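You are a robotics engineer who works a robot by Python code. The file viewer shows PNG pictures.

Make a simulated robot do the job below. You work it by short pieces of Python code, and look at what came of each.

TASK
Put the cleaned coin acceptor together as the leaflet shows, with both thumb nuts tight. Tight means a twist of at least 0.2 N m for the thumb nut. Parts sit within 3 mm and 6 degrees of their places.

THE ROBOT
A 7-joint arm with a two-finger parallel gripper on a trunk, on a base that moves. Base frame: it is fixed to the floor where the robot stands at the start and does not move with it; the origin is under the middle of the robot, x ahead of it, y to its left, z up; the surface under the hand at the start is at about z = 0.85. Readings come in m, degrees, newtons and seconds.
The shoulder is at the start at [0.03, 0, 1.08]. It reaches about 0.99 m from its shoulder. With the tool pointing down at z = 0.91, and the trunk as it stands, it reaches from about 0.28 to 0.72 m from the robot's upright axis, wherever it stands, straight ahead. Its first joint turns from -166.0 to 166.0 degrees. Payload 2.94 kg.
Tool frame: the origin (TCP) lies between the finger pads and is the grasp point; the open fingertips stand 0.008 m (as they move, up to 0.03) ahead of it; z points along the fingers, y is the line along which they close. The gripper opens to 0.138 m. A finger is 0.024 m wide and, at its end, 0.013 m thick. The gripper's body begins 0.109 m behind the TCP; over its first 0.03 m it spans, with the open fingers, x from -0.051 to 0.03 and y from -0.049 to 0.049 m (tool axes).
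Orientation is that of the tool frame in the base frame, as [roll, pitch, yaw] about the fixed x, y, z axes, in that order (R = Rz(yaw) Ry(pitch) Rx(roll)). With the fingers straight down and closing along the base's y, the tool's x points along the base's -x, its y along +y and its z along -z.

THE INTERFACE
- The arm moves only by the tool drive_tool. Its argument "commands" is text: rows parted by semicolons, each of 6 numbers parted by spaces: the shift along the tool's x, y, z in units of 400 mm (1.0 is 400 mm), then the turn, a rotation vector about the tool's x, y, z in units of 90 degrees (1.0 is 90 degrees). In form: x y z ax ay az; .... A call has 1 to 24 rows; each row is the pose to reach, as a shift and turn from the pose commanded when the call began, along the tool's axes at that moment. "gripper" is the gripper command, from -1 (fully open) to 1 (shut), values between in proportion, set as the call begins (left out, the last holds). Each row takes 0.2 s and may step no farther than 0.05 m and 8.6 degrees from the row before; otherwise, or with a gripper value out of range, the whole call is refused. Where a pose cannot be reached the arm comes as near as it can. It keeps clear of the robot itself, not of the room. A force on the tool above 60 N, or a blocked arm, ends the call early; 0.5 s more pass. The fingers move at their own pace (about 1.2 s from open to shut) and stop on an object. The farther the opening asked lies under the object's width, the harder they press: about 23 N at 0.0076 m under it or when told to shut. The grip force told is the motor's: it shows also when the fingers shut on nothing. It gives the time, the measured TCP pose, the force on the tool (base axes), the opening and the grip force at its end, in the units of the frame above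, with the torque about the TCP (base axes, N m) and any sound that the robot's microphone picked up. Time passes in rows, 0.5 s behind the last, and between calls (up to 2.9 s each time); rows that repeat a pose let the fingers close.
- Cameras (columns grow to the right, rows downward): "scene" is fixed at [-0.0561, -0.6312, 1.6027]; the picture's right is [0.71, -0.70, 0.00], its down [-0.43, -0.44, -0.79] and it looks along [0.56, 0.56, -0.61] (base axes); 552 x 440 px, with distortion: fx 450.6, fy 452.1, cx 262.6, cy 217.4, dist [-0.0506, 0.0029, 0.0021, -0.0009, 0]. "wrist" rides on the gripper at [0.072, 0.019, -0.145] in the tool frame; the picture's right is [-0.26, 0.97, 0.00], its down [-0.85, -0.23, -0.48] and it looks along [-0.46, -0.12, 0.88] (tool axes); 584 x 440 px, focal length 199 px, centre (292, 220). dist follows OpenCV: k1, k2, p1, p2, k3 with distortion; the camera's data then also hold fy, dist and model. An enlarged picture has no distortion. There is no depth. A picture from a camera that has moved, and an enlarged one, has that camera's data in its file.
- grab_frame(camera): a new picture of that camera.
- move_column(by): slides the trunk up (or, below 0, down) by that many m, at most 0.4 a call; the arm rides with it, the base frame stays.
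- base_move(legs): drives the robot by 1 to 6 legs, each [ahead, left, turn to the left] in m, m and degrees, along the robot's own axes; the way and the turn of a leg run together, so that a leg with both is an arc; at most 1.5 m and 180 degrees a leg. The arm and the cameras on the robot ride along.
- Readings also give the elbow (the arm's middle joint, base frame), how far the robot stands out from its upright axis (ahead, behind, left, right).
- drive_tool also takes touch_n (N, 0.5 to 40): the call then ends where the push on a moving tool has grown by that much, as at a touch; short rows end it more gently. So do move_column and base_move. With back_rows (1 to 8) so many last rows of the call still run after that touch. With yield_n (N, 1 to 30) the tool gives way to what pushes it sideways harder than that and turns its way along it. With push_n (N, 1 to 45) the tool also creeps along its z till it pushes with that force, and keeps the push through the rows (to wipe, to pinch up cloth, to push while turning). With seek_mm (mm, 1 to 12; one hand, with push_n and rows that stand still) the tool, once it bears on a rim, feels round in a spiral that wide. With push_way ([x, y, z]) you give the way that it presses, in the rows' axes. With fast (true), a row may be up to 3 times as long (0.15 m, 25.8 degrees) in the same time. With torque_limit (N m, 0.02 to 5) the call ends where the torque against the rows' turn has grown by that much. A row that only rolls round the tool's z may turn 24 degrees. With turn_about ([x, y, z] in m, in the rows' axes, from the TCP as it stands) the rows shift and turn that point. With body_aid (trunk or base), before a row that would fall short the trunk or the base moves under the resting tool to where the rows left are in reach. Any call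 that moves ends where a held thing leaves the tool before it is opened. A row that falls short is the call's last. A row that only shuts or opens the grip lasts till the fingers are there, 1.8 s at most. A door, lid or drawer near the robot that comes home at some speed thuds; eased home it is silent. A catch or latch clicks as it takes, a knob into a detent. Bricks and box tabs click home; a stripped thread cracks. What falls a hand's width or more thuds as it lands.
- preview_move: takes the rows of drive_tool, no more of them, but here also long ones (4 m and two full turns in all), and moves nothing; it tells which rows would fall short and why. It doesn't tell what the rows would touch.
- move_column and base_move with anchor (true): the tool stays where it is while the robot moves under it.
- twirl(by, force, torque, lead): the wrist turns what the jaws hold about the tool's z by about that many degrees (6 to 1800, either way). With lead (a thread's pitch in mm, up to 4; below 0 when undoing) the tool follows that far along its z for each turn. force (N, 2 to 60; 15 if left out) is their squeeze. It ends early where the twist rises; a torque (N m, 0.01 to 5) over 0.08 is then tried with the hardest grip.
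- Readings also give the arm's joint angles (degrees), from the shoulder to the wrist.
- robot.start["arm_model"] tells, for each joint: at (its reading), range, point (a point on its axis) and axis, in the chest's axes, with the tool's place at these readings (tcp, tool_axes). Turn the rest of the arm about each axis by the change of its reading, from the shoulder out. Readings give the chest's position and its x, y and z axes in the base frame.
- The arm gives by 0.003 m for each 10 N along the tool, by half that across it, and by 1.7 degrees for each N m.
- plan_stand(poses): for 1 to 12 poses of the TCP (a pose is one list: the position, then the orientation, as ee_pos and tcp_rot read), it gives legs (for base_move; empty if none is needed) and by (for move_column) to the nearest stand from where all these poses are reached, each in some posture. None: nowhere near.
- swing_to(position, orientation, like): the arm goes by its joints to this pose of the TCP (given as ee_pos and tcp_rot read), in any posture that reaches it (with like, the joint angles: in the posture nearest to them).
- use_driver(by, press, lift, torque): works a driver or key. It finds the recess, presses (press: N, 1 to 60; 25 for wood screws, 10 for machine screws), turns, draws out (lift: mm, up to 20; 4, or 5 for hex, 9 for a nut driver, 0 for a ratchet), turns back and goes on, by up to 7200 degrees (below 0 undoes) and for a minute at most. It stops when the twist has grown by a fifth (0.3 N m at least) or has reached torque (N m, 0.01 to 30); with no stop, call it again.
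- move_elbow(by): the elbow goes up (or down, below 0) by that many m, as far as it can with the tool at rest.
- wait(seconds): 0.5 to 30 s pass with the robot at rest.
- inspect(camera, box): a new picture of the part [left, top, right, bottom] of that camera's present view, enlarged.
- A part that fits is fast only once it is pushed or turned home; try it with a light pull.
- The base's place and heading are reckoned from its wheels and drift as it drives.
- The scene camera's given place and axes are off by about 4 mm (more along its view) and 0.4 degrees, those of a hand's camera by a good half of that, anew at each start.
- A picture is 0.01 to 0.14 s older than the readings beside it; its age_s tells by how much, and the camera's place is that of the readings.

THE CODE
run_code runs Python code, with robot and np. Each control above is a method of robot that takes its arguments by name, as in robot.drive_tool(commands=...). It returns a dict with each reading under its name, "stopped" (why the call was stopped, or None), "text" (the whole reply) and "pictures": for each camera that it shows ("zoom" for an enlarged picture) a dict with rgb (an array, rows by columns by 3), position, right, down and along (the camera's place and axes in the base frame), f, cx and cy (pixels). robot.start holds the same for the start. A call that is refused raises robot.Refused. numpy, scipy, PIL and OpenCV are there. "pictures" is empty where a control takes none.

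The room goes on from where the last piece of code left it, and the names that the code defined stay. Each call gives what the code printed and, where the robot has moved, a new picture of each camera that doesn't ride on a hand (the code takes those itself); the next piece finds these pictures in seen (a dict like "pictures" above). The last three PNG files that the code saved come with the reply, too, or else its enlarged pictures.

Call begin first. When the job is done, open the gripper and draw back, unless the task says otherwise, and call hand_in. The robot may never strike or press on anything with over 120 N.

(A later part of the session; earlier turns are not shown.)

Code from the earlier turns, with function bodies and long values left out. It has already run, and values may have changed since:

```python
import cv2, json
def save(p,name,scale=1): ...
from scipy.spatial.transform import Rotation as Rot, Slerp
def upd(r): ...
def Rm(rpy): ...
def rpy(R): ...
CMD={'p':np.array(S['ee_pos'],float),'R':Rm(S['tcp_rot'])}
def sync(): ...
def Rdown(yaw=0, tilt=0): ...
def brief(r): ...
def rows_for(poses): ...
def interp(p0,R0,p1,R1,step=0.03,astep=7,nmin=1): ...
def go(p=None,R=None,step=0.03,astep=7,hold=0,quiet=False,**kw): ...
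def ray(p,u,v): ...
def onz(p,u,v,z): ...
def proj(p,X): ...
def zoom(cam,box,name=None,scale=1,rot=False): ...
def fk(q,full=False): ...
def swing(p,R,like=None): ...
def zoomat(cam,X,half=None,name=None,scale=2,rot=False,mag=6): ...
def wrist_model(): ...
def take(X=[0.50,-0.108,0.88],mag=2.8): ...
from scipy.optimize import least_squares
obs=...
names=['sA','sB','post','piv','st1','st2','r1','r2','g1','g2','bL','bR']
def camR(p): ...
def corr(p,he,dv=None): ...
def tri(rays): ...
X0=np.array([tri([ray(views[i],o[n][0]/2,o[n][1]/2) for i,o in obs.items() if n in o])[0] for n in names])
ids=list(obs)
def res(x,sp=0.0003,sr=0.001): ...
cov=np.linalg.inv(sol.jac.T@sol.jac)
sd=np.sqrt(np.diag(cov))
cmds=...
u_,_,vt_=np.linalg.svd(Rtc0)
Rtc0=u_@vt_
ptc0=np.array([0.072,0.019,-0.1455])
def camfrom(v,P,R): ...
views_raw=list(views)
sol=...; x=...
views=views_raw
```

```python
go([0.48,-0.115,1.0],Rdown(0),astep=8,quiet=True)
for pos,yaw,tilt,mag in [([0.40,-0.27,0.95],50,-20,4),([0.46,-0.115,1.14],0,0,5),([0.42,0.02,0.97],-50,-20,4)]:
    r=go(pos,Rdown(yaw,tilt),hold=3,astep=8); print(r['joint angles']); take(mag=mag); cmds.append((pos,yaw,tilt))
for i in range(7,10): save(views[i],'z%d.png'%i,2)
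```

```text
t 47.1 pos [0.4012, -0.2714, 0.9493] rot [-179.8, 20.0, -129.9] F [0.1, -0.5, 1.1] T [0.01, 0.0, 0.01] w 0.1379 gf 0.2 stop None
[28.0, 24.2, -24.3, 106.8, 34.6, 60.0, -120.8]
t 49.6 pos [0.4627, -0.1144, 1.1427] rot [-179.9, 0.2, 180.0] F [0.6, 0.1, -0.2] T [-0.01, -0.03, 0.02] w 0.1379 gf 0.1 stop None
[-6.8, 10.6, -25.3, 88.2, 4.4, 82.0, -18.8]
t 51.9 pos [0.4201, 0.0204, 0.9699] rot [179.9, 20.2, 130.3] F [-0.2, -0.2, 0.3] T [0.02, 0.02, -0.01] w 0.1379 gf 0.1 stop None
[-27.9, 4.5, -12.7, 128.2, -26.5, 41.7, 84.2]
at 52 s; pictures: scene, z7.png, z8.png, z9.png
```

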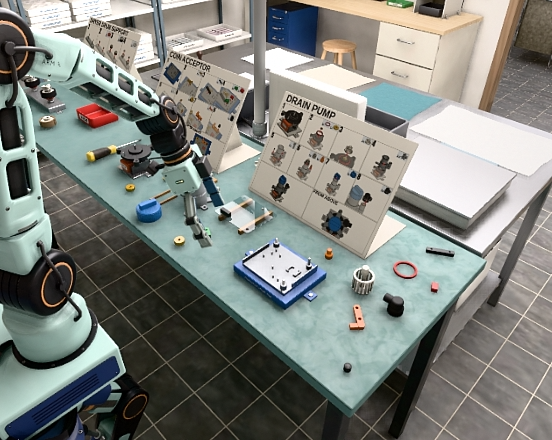

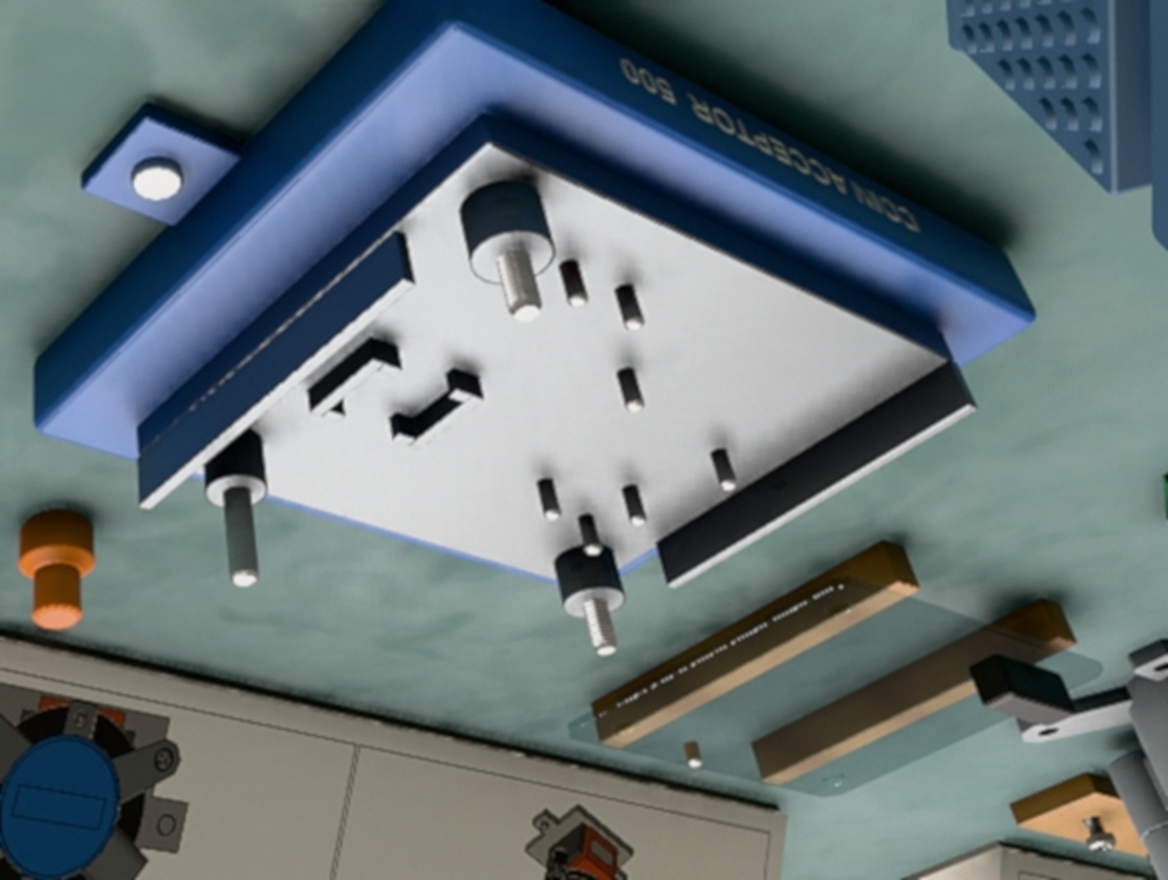

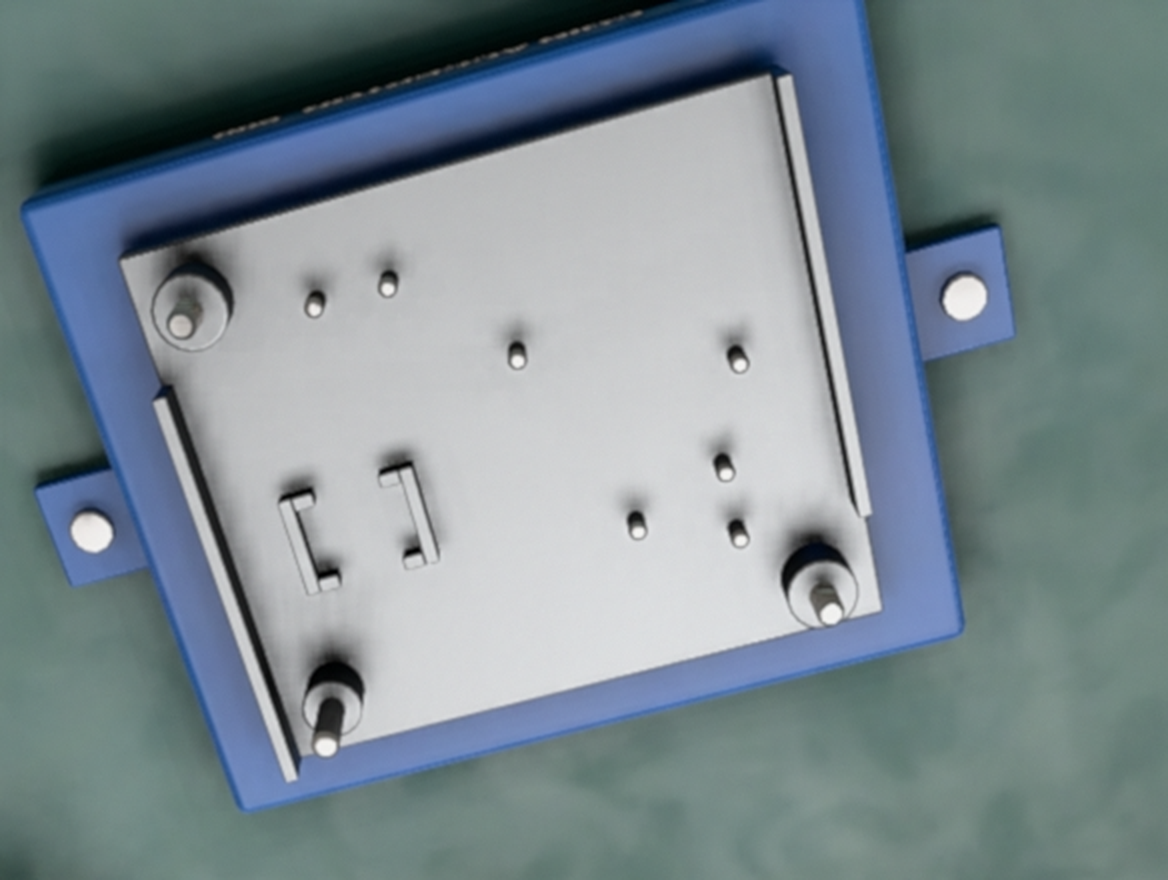

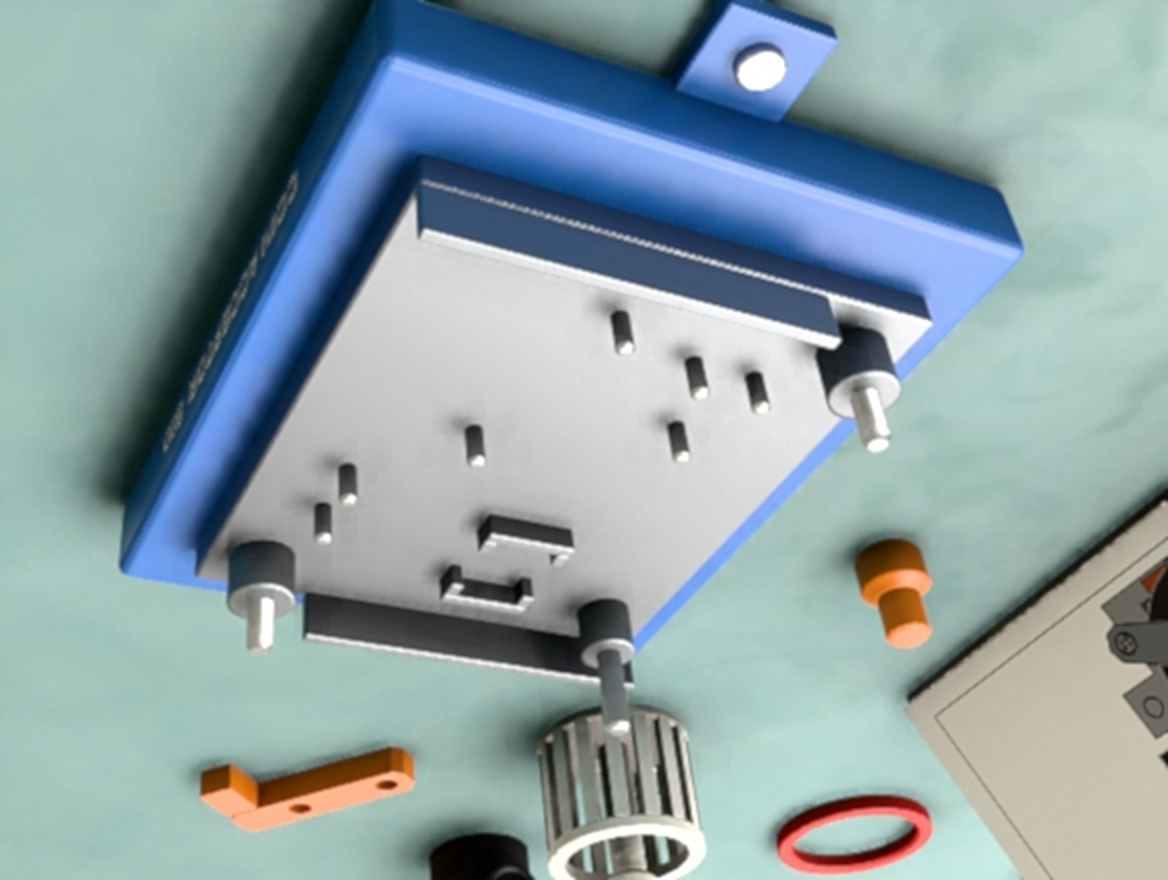

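```python
obs[7]=dict(sB=(527,313),g2=(577,301),g1=(634,325),r2=(633,405),r1=(729,485),piv=(551,515),st1=(593,550),st2=(638,521),sA=(606,650),post=(245,579),bR=(157,183),cB=(490,146),bossB=(512,256),bossA=(594,602),bossP=(237,490))
obs[8]=dict(sB=(181,325),g2=(314,309),g1=(388,289),r2=(518,361),r1=(740,365),st2=(726,473),st1=(740,539),piv=(638,532),sA=(831,614),post=(325,745),bL=(965,298),bR=(91,532),cB=(121,260),cA=(882,610),bossB=(191,313),bossA=(822,594),bossP=(332,711),kRn=(279,498),kRf=(307,593),kLn=(411,466),kLf=(439,560))
obs[9]=dict(r1=(626,349),st2=(700,394),st1=(761,409),piv=(682,457),r2=(477,461),g1=(349,500),g2=(324,539),sB=(261,648),sA=(877,445),post=(618,729),bL=(762,69),cB=(197,575),cA=(932,322),bossB=(261,598),bossA=(865,393),bossP=(608,653))
obs[4].update(cB=(215,599),cA=(931,341)); obs[3].update(cB=(1070,228),cA=(243,531),bossB=(996,266),kRf=(683,92),kRn=(783,157),kLf=(601,241),kLn=(700,301))
obs[5].update(cA=(709,78),bossA=(682,174)); obs[6].update(cA=(331,146),bossA=(386,220),bossP=(925,280),kLf=(752,384),kLn=(741,479),kRf=(887,394),kRn=(868,488))
obs[2].update(kRf=(407,131),kRn=(518,98),kLf=(457,293),kLn=(561,262))
names=['sA','sB','post','piv','st1','st2','r1','r2','g1','g2','bL','bR','cA','cB','bossA','bossB','bossP','kRn','kRf','kLn','kLf']
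def fuse(v,c=None,Rc=None):
    Rs=[Rm(v['rot']),camR(v)@Rtc0.T]; 
    if c is not None: Rs.append(Rc)
    R=Rot.from_matrix(np.array(Rs)).mean().as_matrix()
    Ps=[v['ee'],np.array(v['position'])-R@ptc0]
    if c is not None: Ps.append(np.array(c))
    return np.mean(Ps,0),R
views=[camfrom(v,*fuse(v,c[0],Rdown(*c[1:]))) for v,c in zip(views_raw,cmds)]
ids=list(obs); N=len(names)
X0=np.array([tri([ray(views[i],o[n][0]/2,o[n][1]/2) for i,o in obs.items() if n in o])[0] for n in names])
def res(x,sp=0.0004,sr=0.001):
    he=x[:7];X=x[7:7+3*N].reshape(-1,3);dv=x[7+3*N:].reshape(-1,6);out=[]
    for k,i in enumerate(ids):
        q=corr(views[i],he,dv[k])
        ks=list(obs[i]); out+=list(((proj(q,X[[names.index(n) for n in ks]])-np.array([obs[i][n] for n in ks])/2)/0.4).ravel())
        out+=list(dv[k][:3]/sp)+list(dv[k][3:]/sr)
    out+=list(he[:3]/0.002)+list(he[3:6]/0.004)+[he[6]/0.001]
    return np.array(out)
sol=least_squares(res,np.r_[np.zeros(7),X0.ravel(),np.zeros(6*len(ids))],x_scale=1e-3)
x=sol.x; print('rms',np.sqrt(np.mean(sol.fun**2)),np.abs(sol.fun).max())
cov=np.linalg.inv(sol.jac.T@sol.jac); sd=np.sqrt(np.diag(cov))
print('he',(x[:7]*1000).round(2),(sd[:7]*1000).round(2))
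for i,n in enumerate(names): print(n,(x[7+3*i:10+3*i]*1000).round(2),(sd[7+3*i:10+3*i]*1000).round(2))
print((x[7+3*N:].reshape(-1,6)*1000).round(2))
HE=x[:7].copy(); PT={n:x[7+3*i:10+3*i].copy() for i,n in enumerate(names)}; DV=x[7+3*N:].reshape(-1,6)
```

```text
rms 0.8073411355698251 3.172851734454696
he [-1.12  0.3   2.7   0.03  6.13 -0.32 -0.51] [0.31 0.66 1.26 0.81 1.23 1.62 0.93]
sA [540.6  -66.37 901.98] [0.2  0.21 1.11]
sB [ 452.7  -174.27  901.8 ] [0.21 0.21 1.11]
post [ 538.85 -172.25  909.41] [0.21 0.23 1.12]
piv [ 518.8  -100.31  886.57] [0.17 0.17 1.09]
st1 [525.93 -80.27 886.62] [0.18 0.19 1.09]
st2 [511.56 -80.29 886.62] [0.17 0.18 1.09]
r1 [490.87 -73.18 886.61] [0.17 0.18 1.09]
r2 [ 478.78 -115.43  886.45] [0.16 0.16 1.09]
g1 [ 458.88 -136.24  886.67] [0.18 0.17 1.09]
g2 [ 458.88 -151.21  886.66] [0.19 0.18 1.09]
bL [496.76 -23.12 857.48] [0.24 0.26 1.06]
bR [ 496.81 -217.33  857.67] [0.26 0.28 1.06]
cA [552.13 -53.69 877.52] [0.23 0.24 1.09]
cB [ 441.5  -186.5   878.17] [0.24 0.24 1.08]
bossA [540.82 -66.18 889.41] [0.21 0.22 1.1 ]
bossB [ 452.84 -174.16  889.32] [0.22 0.22 1.09]
bossP [ 538.98 -172.03  889.45] [0.22 0.24 1.1 ]
kRn [ 494.25 -170.41  882.51] [0.2  0.21 1.14]
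kRf [ 514.92 -170.53  883.01] [0.2  0.21 1.14]
kLn [ 494.32 -142.13  883.69] [0.18 0.18 1.13]
kLf [ 515.06 -141.93  882.85] [0.18 0.19 1.13]
[[-0.3  -0.08 -0.46  0.1   0.34  0.75]
 [-0.16 -0.12  0.13 -0.18 -0.05 -0.69]
 [-0.   -0.3  -0.3  -0.23 -0.07 -0.32]
 [-0.23  0.19  0.12  0.24 -0.18 -0.27]
 [-0.15  0.08 -0.16  0.34  0.06 -0.97]
 [-0.33  0.34  0.34  0.16 -0.66 -1.16]
 [ 0.18 -0.12 -0.19  0.59 -0.02  0.32]
 [ 0.58 -0.06  0.31 -0.26 -0.74  0.58]
 [ 0.4   0.05  0.2  -1.13  0.54  1.85]]
at 52 s; pictures: none, as the robot has not moved
```

```python
lp=dict(sA=(358,314),sB=(818,616),post=(747,264),piv=(496,383),st1=(418,365),st2=(426,423),r1=(413,510),r2=(578,538),g1=(669,609),g2=(726,602))
Hh,_=cv2.findHomography(np.array(list(lp.values()),float),np.array([PT[n][:2]*1000 for n in lp]))
def L(*pts): return cv2.perspectiveTransform(np.array([pts],float),Hh)[0].round(1).tolist()
print([ (n,(np.array(L(lp[n])[0])-PT[n][:2]*1000).round(1).tolist()) for n in lp])
print('cradle long',L((399,385),(403,409)),'short1',L((544,319),(554,329)),'short2',L((568,421),(561,434)),'hub',L((496,355),(499,412)))
print('rail',L((372,477),(366,522),(619,567),(624,521)))
print('green',L((633,603),(640,644),(766,627),(758,584),(723,531)))
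print('red',L((666,388),(749,377),(758,432),(675,444)))
print('handle',L((422,638),(551,620),(557,668),(428,688)))
print('lever',L((541,200),(580,194),(591,259),(553,275),(560,315),(637,282),(778,275),(720,243),(727,297)))
print('nut',L((311,318),(407,311),(768,620),(868,610)))
print('cap',L((720,267),(774,261)))
print('walls',L((320,376),(331,374),(368,712),(846,552),(857,550),(784,214)),'plate',L((305,273),(793,202),(877,659),(370,726)))
```

```text
[('sA', [-0.0, 0.1]), ('sB', [-0.1, -0.0]), ('post', [0.0, 0.1]), ('piv', [0.0, -0.1]), ('st1', [-0.0, -0.1]), ('st2', [-0.1, 0.2]), ('r1', [0.1, -0.0]), ('r2', [-0.1, -0.1]), ('g1', [0.1, 0.0]), ('g2', [-0.1, 0.0])]
cradle long [[521.7, -74.5], [515.7, -74.6]] short1 [[532.7, -116.0], [529.9, -118.2]] short2 [[507.1, -117.9], [504.2, -115.5]] hub [[525.6, -101.6], [511.6, -100.0]]
rail [[500.3, -63.6], [489.7, -60.2], [470.5, -125.0], [481.2, -128.3]]
green [[461.6, -127.1], [451.8, -127.1], [451.7, -160.4], [462.0, -160.3], [475.6, -153.6]]
red [[511.6, -145.2], [511.4, -167.4], [497.9, -167.3], [497.9, -145.0]]
handle [[460.2, -70.4], [460.3, -105.0], [448.8, -104.6], [448.3, -70.0]]
lever [[562.2, -120.4], [562.2, -131.1], [545.7, -131.1], [543.2, -120.3], [533.1, -120.4], [538.4, -142.3], [535.1, -179.8], [545.0, -166.1], [531.6, -165.4]]
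nut [[541.3, -53.4], [539.6, -79.6], [453.3, -161.2], [452.4, -187.4]]
cap [[539.1, -165.0], [538.7, -179.5]]
walls [[526.7, -53.6], [526.8, -56.6], [444.6, -53.4], [466.6, -184.4], [466.8, -187.3], [549.8, -184.3]] plate [[552.7, -53.6], [552.5, -187.3], [440.8, -187.4], [441.2, -53.3]]
at 52 s; pictures: none, as the robot has not moved
```

```python
def gcmd(w): return float(np.clip(1-2*w/0.138,-1,1))
def grip(w,hold=1,quiet=False):
    g=1.0 if w<=0 else gcmd(w)
    r=upd(robot.drive_tool(commands='; '.join(['0 0 0 0 0 0']*hold),gripper=g))
    if r['stopped']: print('STOPPED',r['stopped'])
    if not quiet: brief(r)
    return r
go([0.42,0.03,0.97],Rdown(0),quiet=True)
grip(0.02)
go([0.42,0.03,0.895],hold=2)
r=go([0.42,0.03,0.865],step=0.002,touch_n=2.5)
print(r['text'])
p=zoomat('scene',[0.42,0.03,0.87],name='z1.png',mag=6)
p=zoomat('wrist',[0.42,0.03,0.86],name='z2.png',mag=4)
```

```text
t 55.3 pos [0.42, 0.0307, 0.9704] rot [-179.9, 0.0, -179.9] F [0.2, -0.3, -0.3] T [0.0, -0.03, 0.0] w 0.0204 gf 0.0 stop None
t 56.5 pos [0.4211, 0.0295, 0.8969] rot [-179.9, -0.1, -179.8] F [0.1, 0.0, -0.4] T [0.02, 0.02, -0.03] w 0.0204 gf 0.1 stop None
STOPPED: stopped in row 10: the force on the tool changed by as much as was asked; the commanded pose now lies on the row's line, as far along as the tool got
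t 59.0 pos [0.4195, 0.0309, 0.8807] rot [-179.9, 0.0, -179.9] F [0.4, 0.2, -0.2] T [-0.05, -0.03, 0.0] w 0.0204 gf 0.1 stop stopped in row 10: the force on the tool changed by as much as was asked; the commanded pose now lies on the row's line, as far along as the tool got
time: 59.0
ee_pos: [0.4195, 0.0309, 0.8807]
tcp_rot: [-179.9, 0.0, -179.9]
wrist_force: [0.4, 0.2, -0.2]
torque: [-0.05, -0.03, 0.0]
gripper_width: 0.0204
grip_force: 0.1
joint angles: [-14.9, 19.7, -11.8, 123.3, 6.3, 37.5, -1.4]
elbow: [0.1796, 0.0339, 1.405]
joints allow a turn about the tool's z of: [220.0, -230.0]
trunk travel left (down, up): [-0.3, 0.153]
robot x, y, heading: [0.0012, -0.0018, -0.1]
stands out: [0.471, 0.283, 0.283, 0.283]
chest position: [0.0001, 0.0004, 1.0802]
chest axes: [[1.0, 0.0, 0.0], [0.0, 1.0, 0.0], [0.0, 0.0, 1.0]]
stopped in row 10: the force on the tool changed by as much as was asked; the commanded pose now lies on the row's line, as far along as the tool got
at 59 s; pictures: scene, z1.png, z2.png
```

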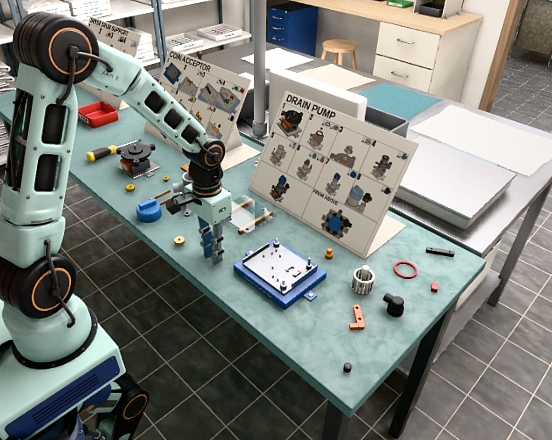

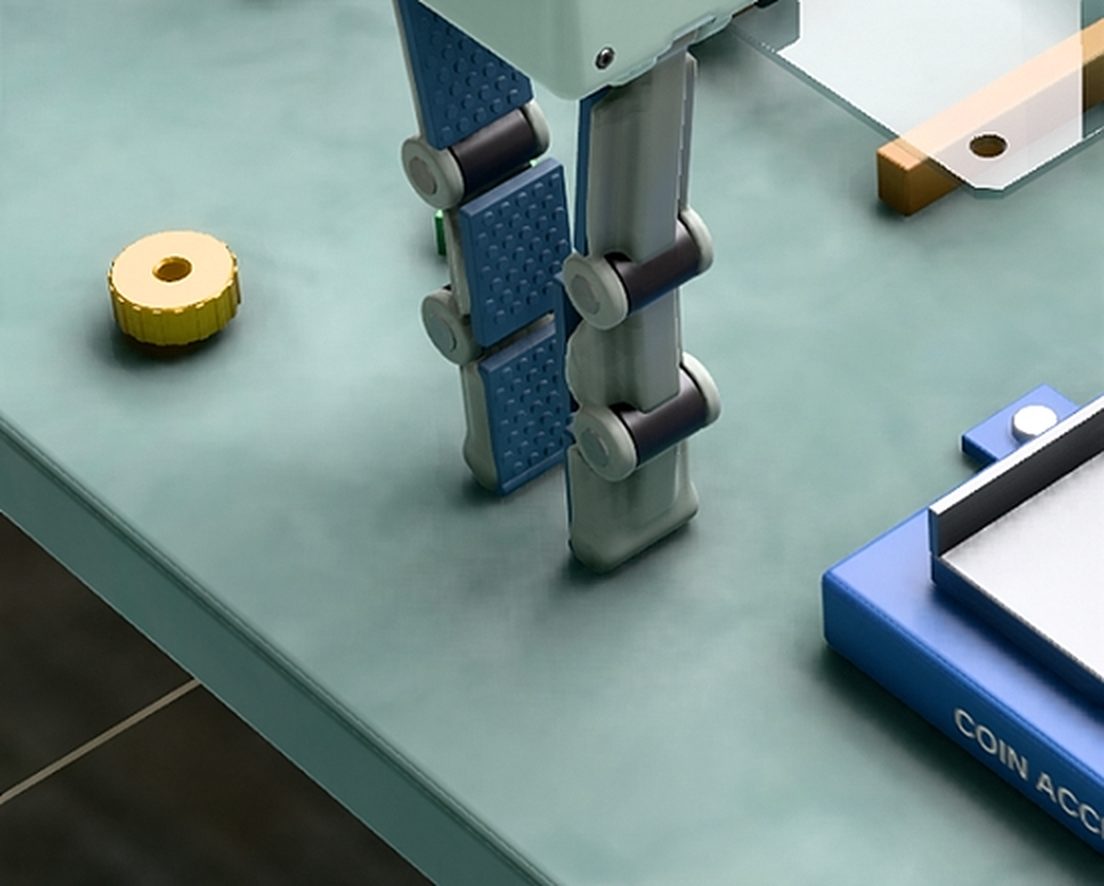

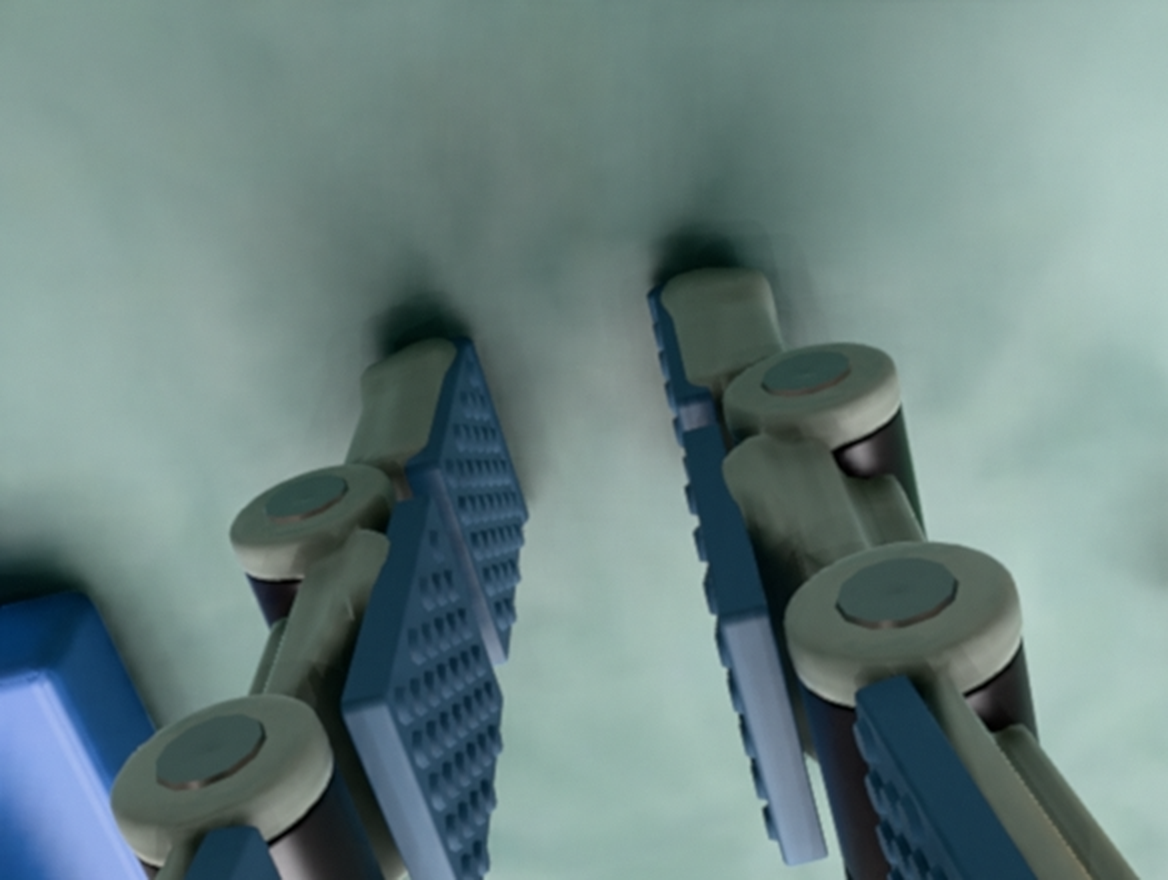

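```python
def toolcam(p):
    q=camfrom(p,np.zeros(3),np.eye(3)); return corr(q,HE)
tc=toolcam(p)
print('cam in tool',tc['position'])
for uv in [(470,338),(528,518),(648,293)]:
    for z in (0.029,0.030): print(uv,z,(onz(tc,uv[0]/2,uv[1]/2,z)*1000).round(1))
def go(p=None,R=None,step=0.03,astep=7,hold=0,quiet=False,**kw):
    p=CMD['p'].copy() if p is None else np.array(p,float)
    R=CMD['R'].copy() if R is None else R
    P=interp(CMD['p'],CMD['R'],p,R,step,astep)+[(p,R)]*hold
    p0=CMD['p'].copy();R0=CMD['R'].copy()
    pure=np.linalg.norm(Rot.from_matrix(R0.T@R).as_rotvec())<1e-6
    while P:
        ch=P[:24]; P=P[24:]
        r=upd(robot.drive_tool(commands=rows_for(ch),**kw))
        if r['stopped']:
            print('STOPPED:',r['stopped'][:160])
            if pure and "row's line" in r['stopped'] and np.linalg.norm(p-p0)>1e-6:
                d=(p-p0)/np.linalg.norm(p-p0); CMD['p']=p0+d*((np.array(r['ee_pos'])-p0)@d)
            else: sync()
            break
        CMD['p'],CMD['R']=np.array(ch[-1][0]),ch[-1][1]
    if not quiet: brief(r)
    return r
def brief(r):
    print('t',r.get('time'),'pos',r.get('ee_pos'),'rot',r.get('tcp_rot'),'F',r.get('wrist_force'),'T',r.get('torque'),'w',r.get('gripper_width'),'gf',r.get('grip_force'),'cmd',(CMD['p']*1000).round(1), {k:v for k,v in r.items() if 'sound' in k or 'heard' in k})
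CMD['p']=np.array([0.42,0.03,0.8807]);CMD['R']=Rdown(0)
for wd in (0.045,0.008):
    go([0.42,0.03,0.89],quiet=True); grip(wd,quiet=True)
    go([0.42,0.03,0.884],hold=1)
    r=go([0.42,0.03,0.872],step=0.0007,touch_n=2.0)
    p=zoomat('wrist',[0.42,0.03,0.86],name='z%d.png'%int(wd*1000),mag=4)
go([0.42,0.03,0.90])
```

```text
cam in tool [ 0.07080007  0.01751722 -0.14326981]
(470, 338) 0.029 [ 10.9 -11.2  29. ]
(470, 338) 0.03 [ 10.6 -11.4  30. ]
(528, 518) 0.029 [-13.2 -11.2  29. ]
(528, 518) 0.03 [-13.7 -11.3  30. ]
(648, 293) 0.029 [10.8  9.8 29. ]
(648, 293) 0.03 [10.5  9.8 30. ]
t 60.8 pos [0.4203, 0.0312, 0.8835] rot [-179.9, 0.0, -179.8] F [0.3, 0.5, -0.4] T [0.0, 0.01, -0.05] w 0.0455 gf 0.1 cmd [420.  30. 884.] {}
STOPPED: stopped in row 7: the force on the tool changed by as much as was asked; the commanded pose now lies on the row's line, as far along as the tool got
t 62.7 pos [0.4197, 0.0303, 0.8792] rot [-179.9, 0.0, -179.8] F [0.2, -0.5, 1.3] T [0.0, -0.02, -0.01] w 0.0455 gf 0.0 cmd [420.   30.  879.2] {}
t 64.6 pos [0.4191, 0.0299, 0.8834] rot [-179.9, 0.1, -179.8] F [-0.9, 0.8, -0.2] T [0.01, 0.0, -0.01] w 0.0089 gf 0.0 cmd [420.  30. 884.] {}
STOPPED: stopped in row 13: the force on the tool changed by as much as was asked; the commanded pose now lies on the row's line, as far along as the tool got
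t 67.7 pos [0.4207, 0.0294, 0.8772] rot [-179.9, 0.1, -179.8] F [0.1, -0.5, 0.4] T [-0.02, -0.02, 0.01] w 0.0084 gf 0.0 cmd [420.   30.  877.2] {}
t 68.3 pos [0.4203, 0.0299, 0.8993] rot [-179.9, 0.1, -179.8] F [0.0, 0.2, 0.0] T [0.02, 0.0, 0.04] w 0.0089 gf 0.1 cmd [420.  30. 900.] {}
at 68 s; pictures: scene, z45.png, z8.png
```

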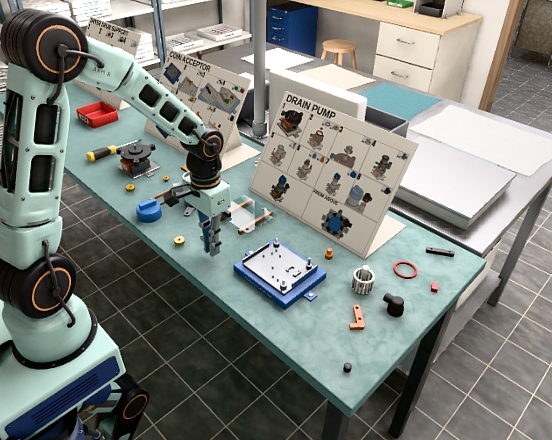

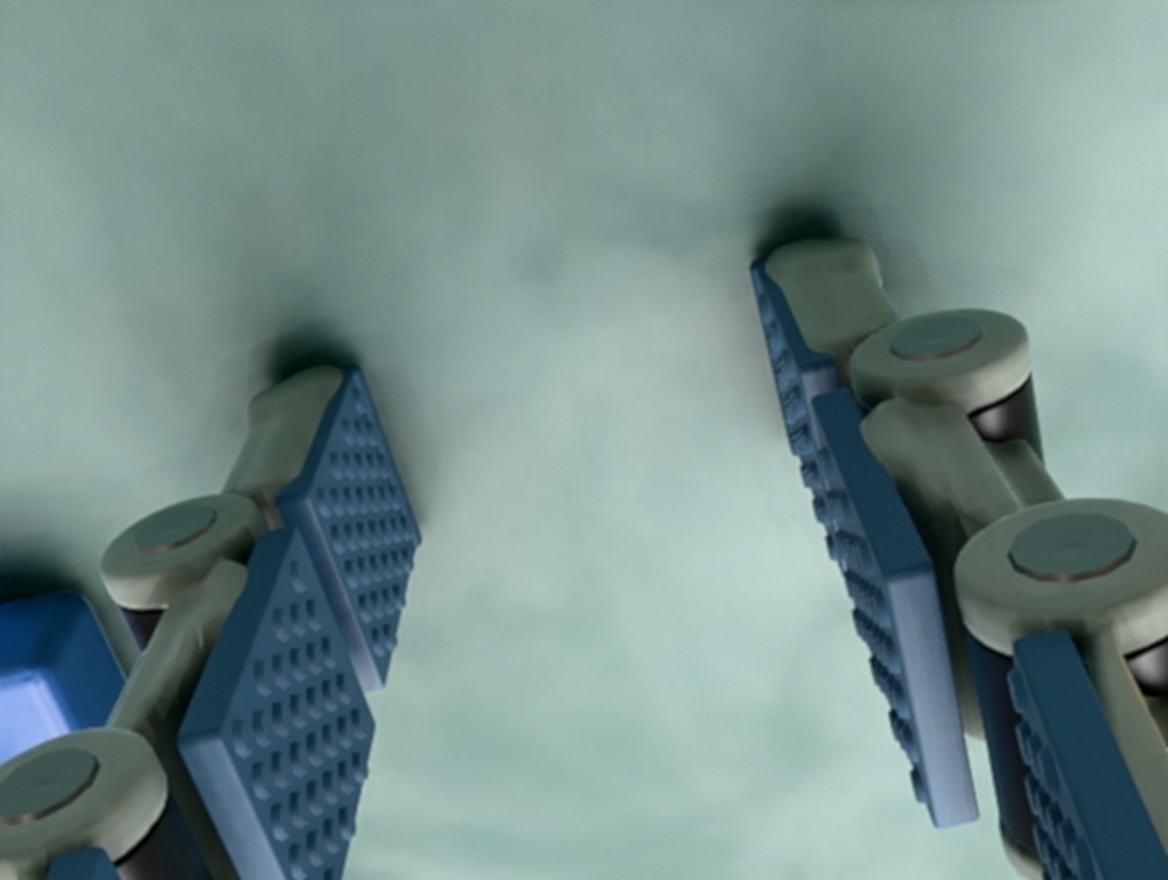

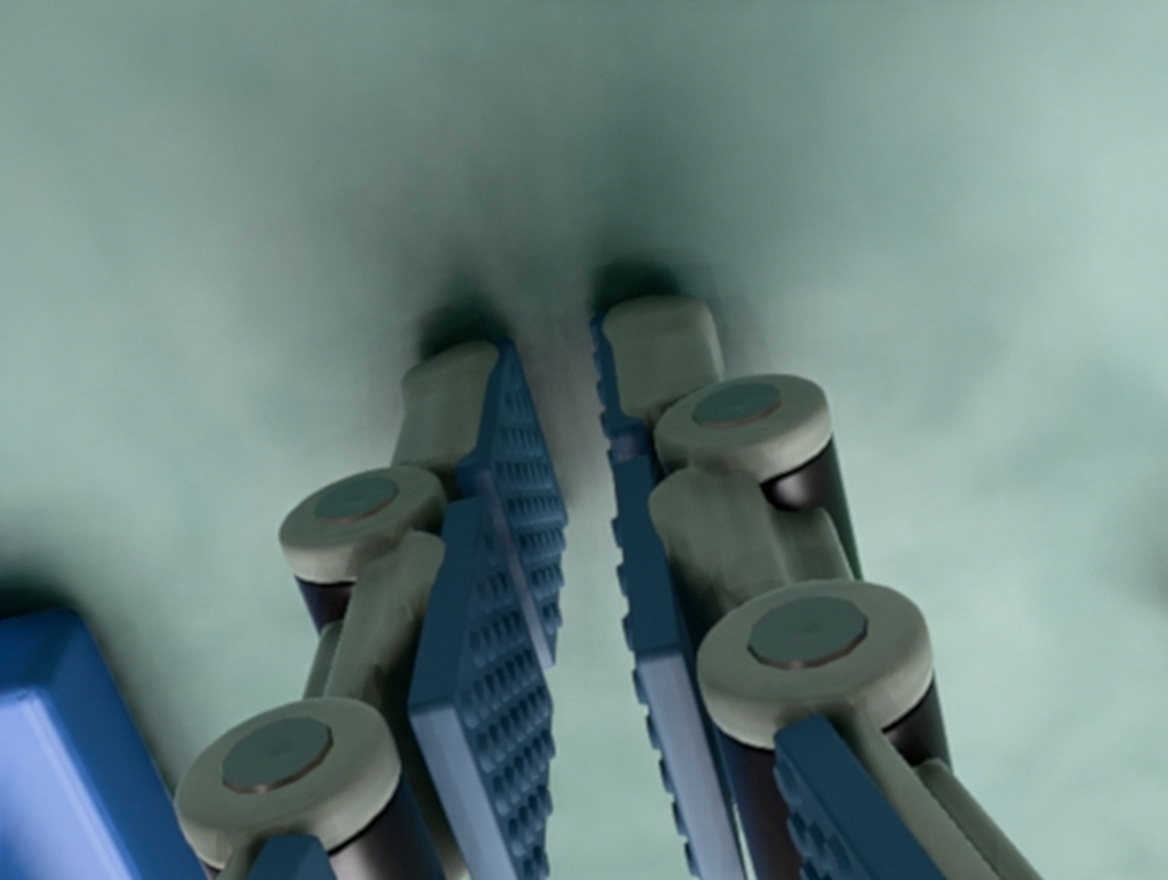

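```python
go([0.42,0.03,1.08],quiet=True,gripper=-1)
def pose(p,R): return [float(v) for v in list(p)+list(rpy(R))]
print(robot.plan_stand(poses=[pose([0.62,0.58,0.88],Rdown(0)),pose([0.62,0.58,0.98],Rdown(0))])['text'])
print(robot.plan_stand(poses=[pose([0.846,-0.349,0.88],Rdown(0)),pose([0.846,-0.349,0.95],Rdown(0))])['text'])
print(robot.plan_stand(poses=[pose([0.725,-0.401,0.88],Rdown(0)),pose([0.725,-0.401,0.95],Rdown(0))])['text'])
r=go([0.40,0.03,1.1],Rdown(0,20))
r=robot.grab_frame(camera='wrist'); w=r['pictures']['wrist']; save(w,'w.png',2)
```

```text
legs: [[0.225, 0.225, 0.0]]
by: 0.0
legs: [[0.45, -0.75, 0.0]]
by: 0.0
legs: [[0.225, -0.075, 0.0]]
by: 0.1
t 71.1 pos [0.3988, 0.0303, 1.1026] rot [180.0, -20.0, 180.0] F [0.7, 0.0, 1.3] T [0.02, 0.03, 0.0] w 0.1382 gf 0.1 cmd [ 400.   30. 1100.] {}
at 71 s; pictures: scene, w.png
```

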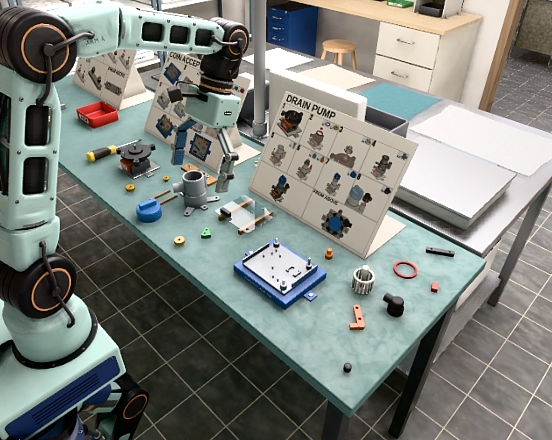

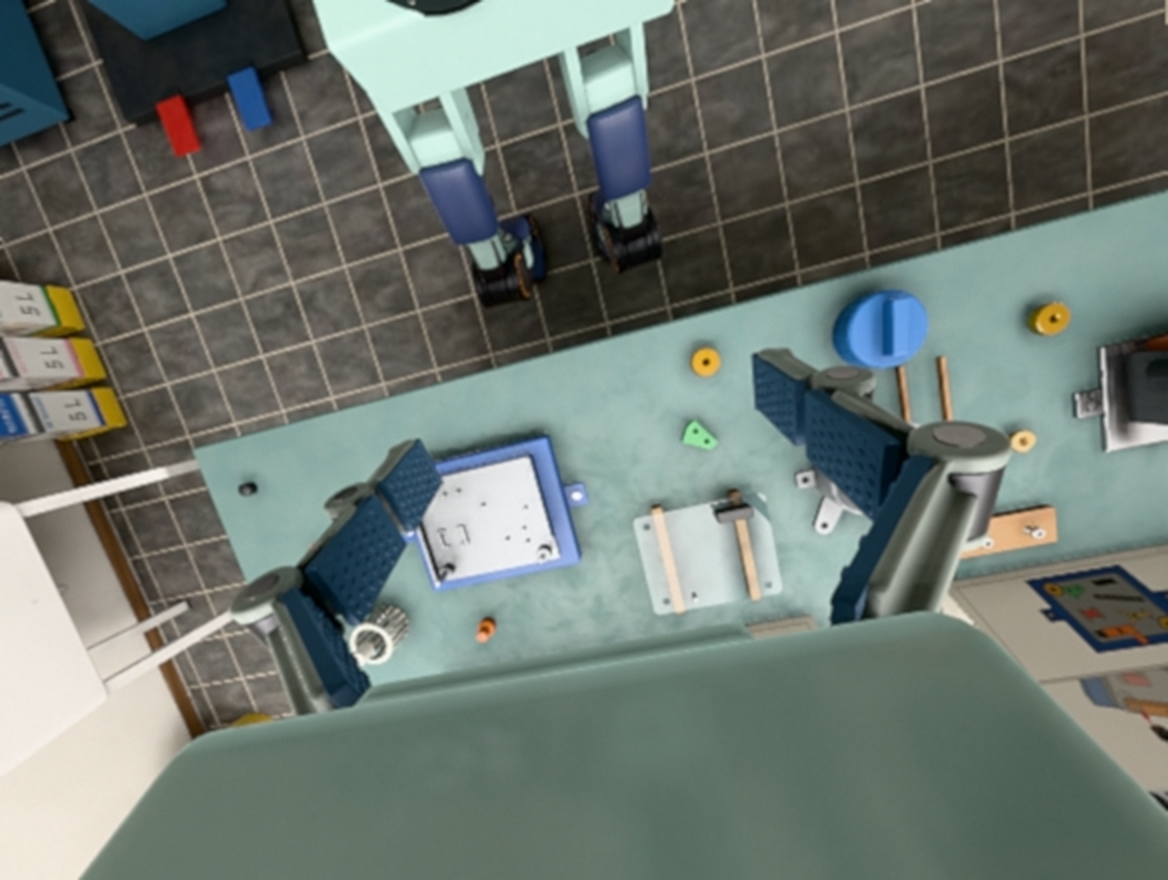

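```python
go([0.42,0.03,1.08],Rdown(0),quiet=True)
def base(legs,**kw):
    r=upd(robot.base_move(legs=legs,**kw)); sync(); brief(r); print(r['robot x, y, heading'],r['stopped']); return r
r=base([[0,0.45,0]])
print(r['text'])
r=go([0.60,0.57,1.03],Rdown(0),hold=3)
def shot(X,name=None,mag=4,scale=2):
    v=zoomat('wrist',X,name=name,mag=mag,scale=scale)
    P,R=fuse(v,CMD['p'],CMD['R'])
    q=corr(camfrom(v,P,R),HE); q['P']=P; q['Rt']=R; q['cmd']=CMD['p'].copy(); q['cmdR']=CMD['R'].copy()
    return q
r=robot.grab_frame(camera='wrist'); w=r['pictures']['wrist']; save(w,'w.png',2)
a1=shot([0.62,0.58,0.855],'z1.png',mag=4)
```

```text
t 76.5 pos [0.4193, 0.4821, 1.0807] rot [-179.8, 0.0, -179.6] F [0.1, 0.3, -0.3] T [0.04, 0.02, 0.0] w 0.1382 gf 0.2 cmd [ 419.3  482.1 1080.7] {}
[-0.004, 0.448, 0.4] None
time: 76.5
ee_pos: [0.4193, 0.4821, 1.0807]
tcp_rot: [-179.8, 0.0, -179.6]
wrist_force: [0.1, 0.3, -0.3]
torque: [0.04, 0.02, 0.0]
gripper_width: 0.1382
grip_force: 0.2
joint angles: [-16.1, 2.5, -11.8, 107.2, 0.3, 70.4, 4.1]
elbow: [0.0803, 0.4528, 1.4401]
trunk travel left (down, up): [-0.3, 0.153]
robot x, y, heading: [-0.004, 0.448, 0.4]
stands out: [0.47, 0.283, 0.283, 0.283]
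chest position: [-0.0008, 0.4474, 1.0805]
chest axes: [[1.0, 0.0064, 0.0], [-0.0064, 1.0, 0.0003], [0.0, -0.0003, 1.0]]
t 78.6 pos [0.5989, 0.5696, 1.0304] rot [-180.0, -0.1, 180.0] F [-0.3, 0.1, 0.2] T [-0.03, -0.01, -0.02] w 0.1382 gf 0.0 cmd [ 600.  570. 1030.] {}
at 79 s; pictures: scene, w.png, z1.png
```

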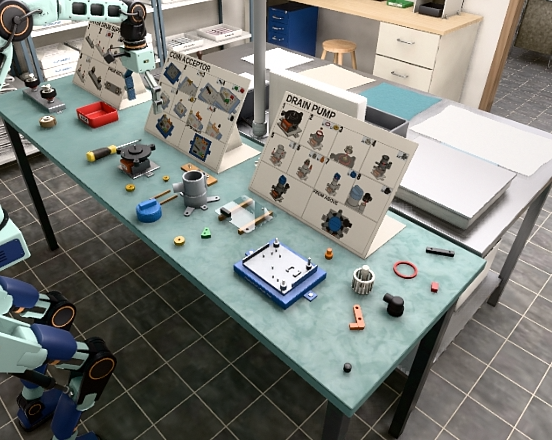

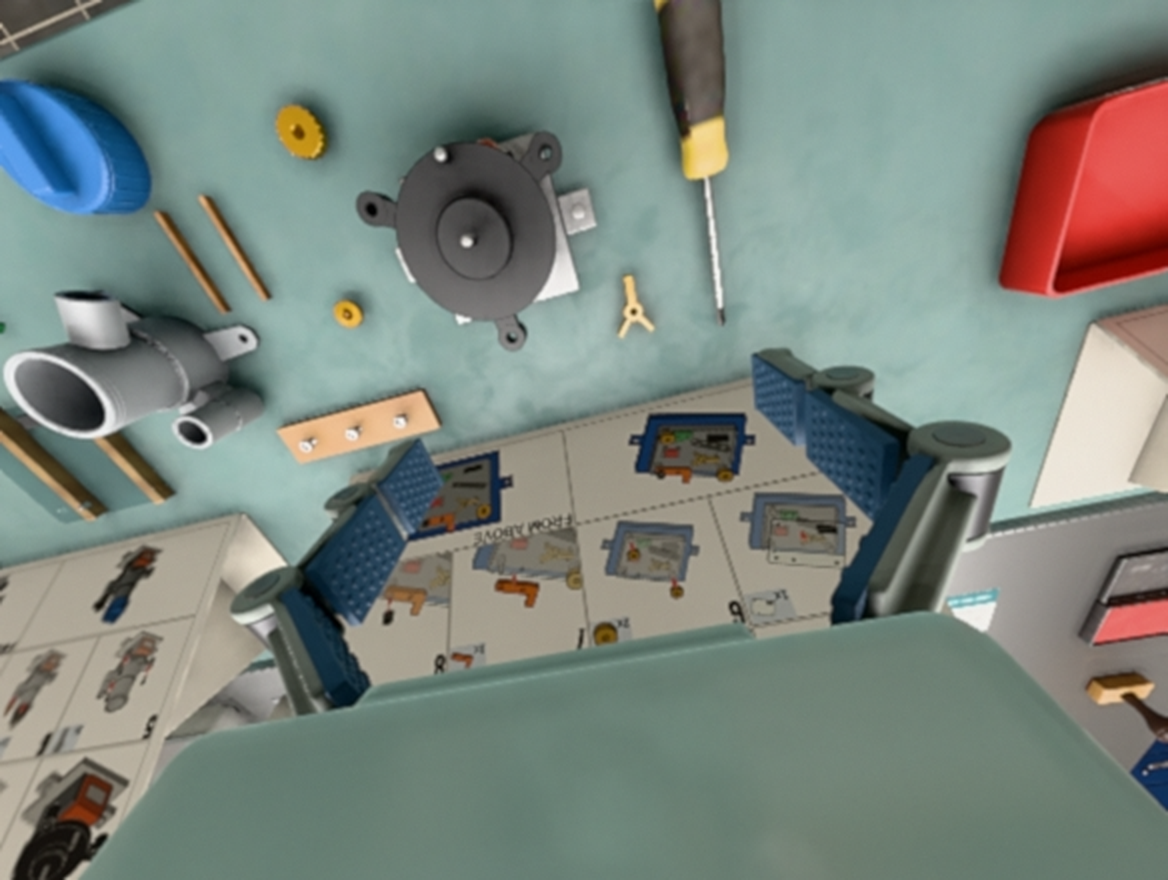

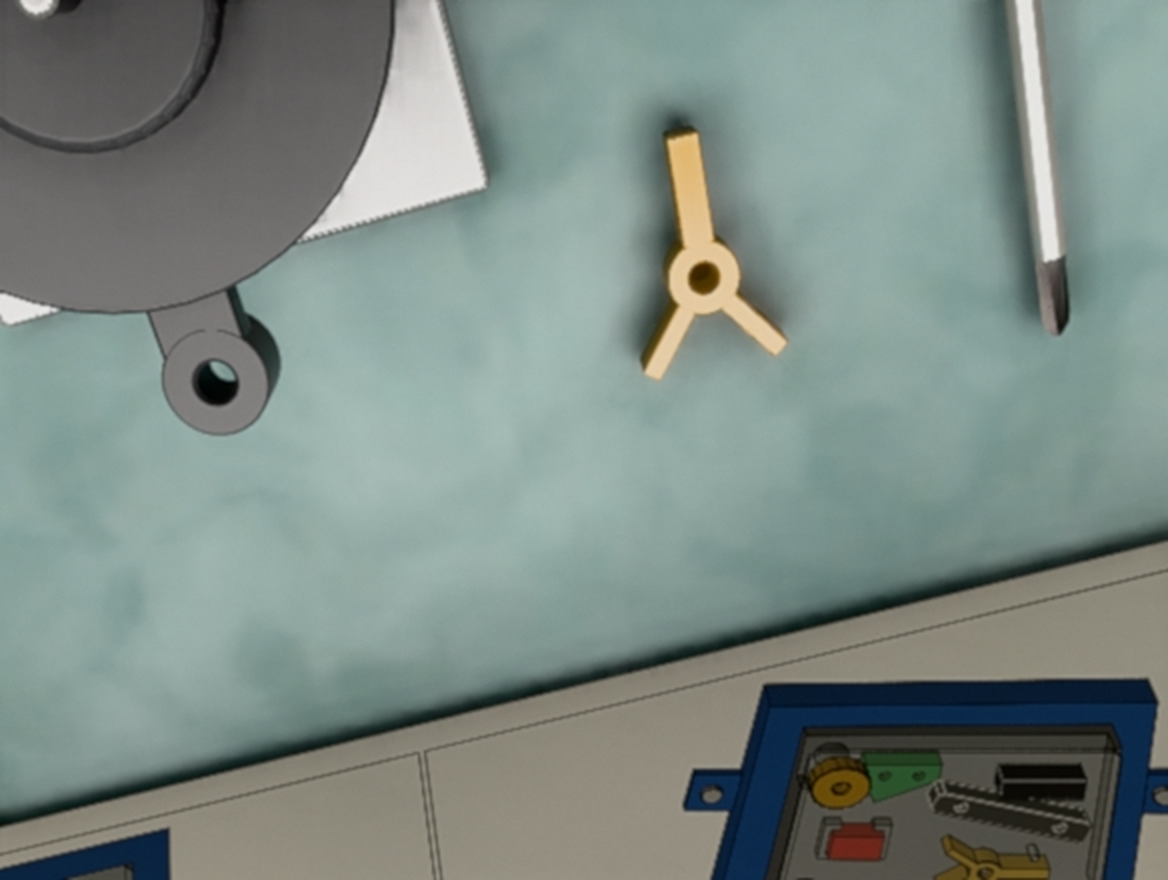

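```python
def Z(q,U,V,z,s=2): return onz(q,U/s,V/s,z)
h=Z(a1,704,277,0.86); e=Z(a1,681,134,0.86); t1=Z(a1,652,377,0.86); t2=Z(a1,783,349,0.86)
print(h,e,t1,t2,np.linalg.norm(h-e),np.linalg.norm(t1-t2))
d=e-(t1+t2)/2; yawc=np.degrees(np.arctan2(d[1],d[0]))-90; print(yawc)
print('leaflet foot',Z(a1,700,655,0.85),'screwdriver',Z(a1,1055,330,0.853),'motor ear',Z(a1,215,381,0.92))
c=(e+(t1+t2)/2)/2
grip(0.06,quiet=True)
r=go([c[0],c[1],1.0],Rdown(yawc))
r=go([c[0],c[1],0.93],hold=3)
print(r['joint angles'])
a2=shot([c[0],c[1],0.858],'z1.png',mag=4)
r=robot.grab_frame(camera='wrist'); w=r['pictures']['wrist']; save(w,'w.png',2)
```

```text
[0.59469546 0.61030418 0.86      ] [0.56868867 0.61134087 0.86      ] [0.61071528 0.59658342 0.86      ] [0.61204548 0.62246553 0.86      ] 0.02602744687609533 0.02591627378285796
87.56372470686713
leaflet foot [0.67601147 0.59388031 0.85      ] screwdriver [0.62427701 0.67613818 0.853     ] motor ear [0.57757427 0.5274671  0.92      ]
t 82.7 pos [0.587, 0.6107, 1.0] rot [-179.8, 0.0, -92.2] F [0.1, 0.8, 0.4] T [0.02, -0.04, 0.02] w 0.0601 gf 0.0 cmd [ 590.   610.4 1000. ] {}
t 83.9 pos [0.5886, 0.6106, 0.9315] rot [-179.8, 0.0, -92.3] F [0.1, 0.0, -0.4] T [0.0, 0.03, -0.01] w 0.0601 gf 0.1 cmd [590.  610.4 930. ] {}
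[-9.6, 40.1, 9.9, 77.8, -7.3, 62.6, -66.8]
at 84 s; pictures: scene, z1.png, w.png
```

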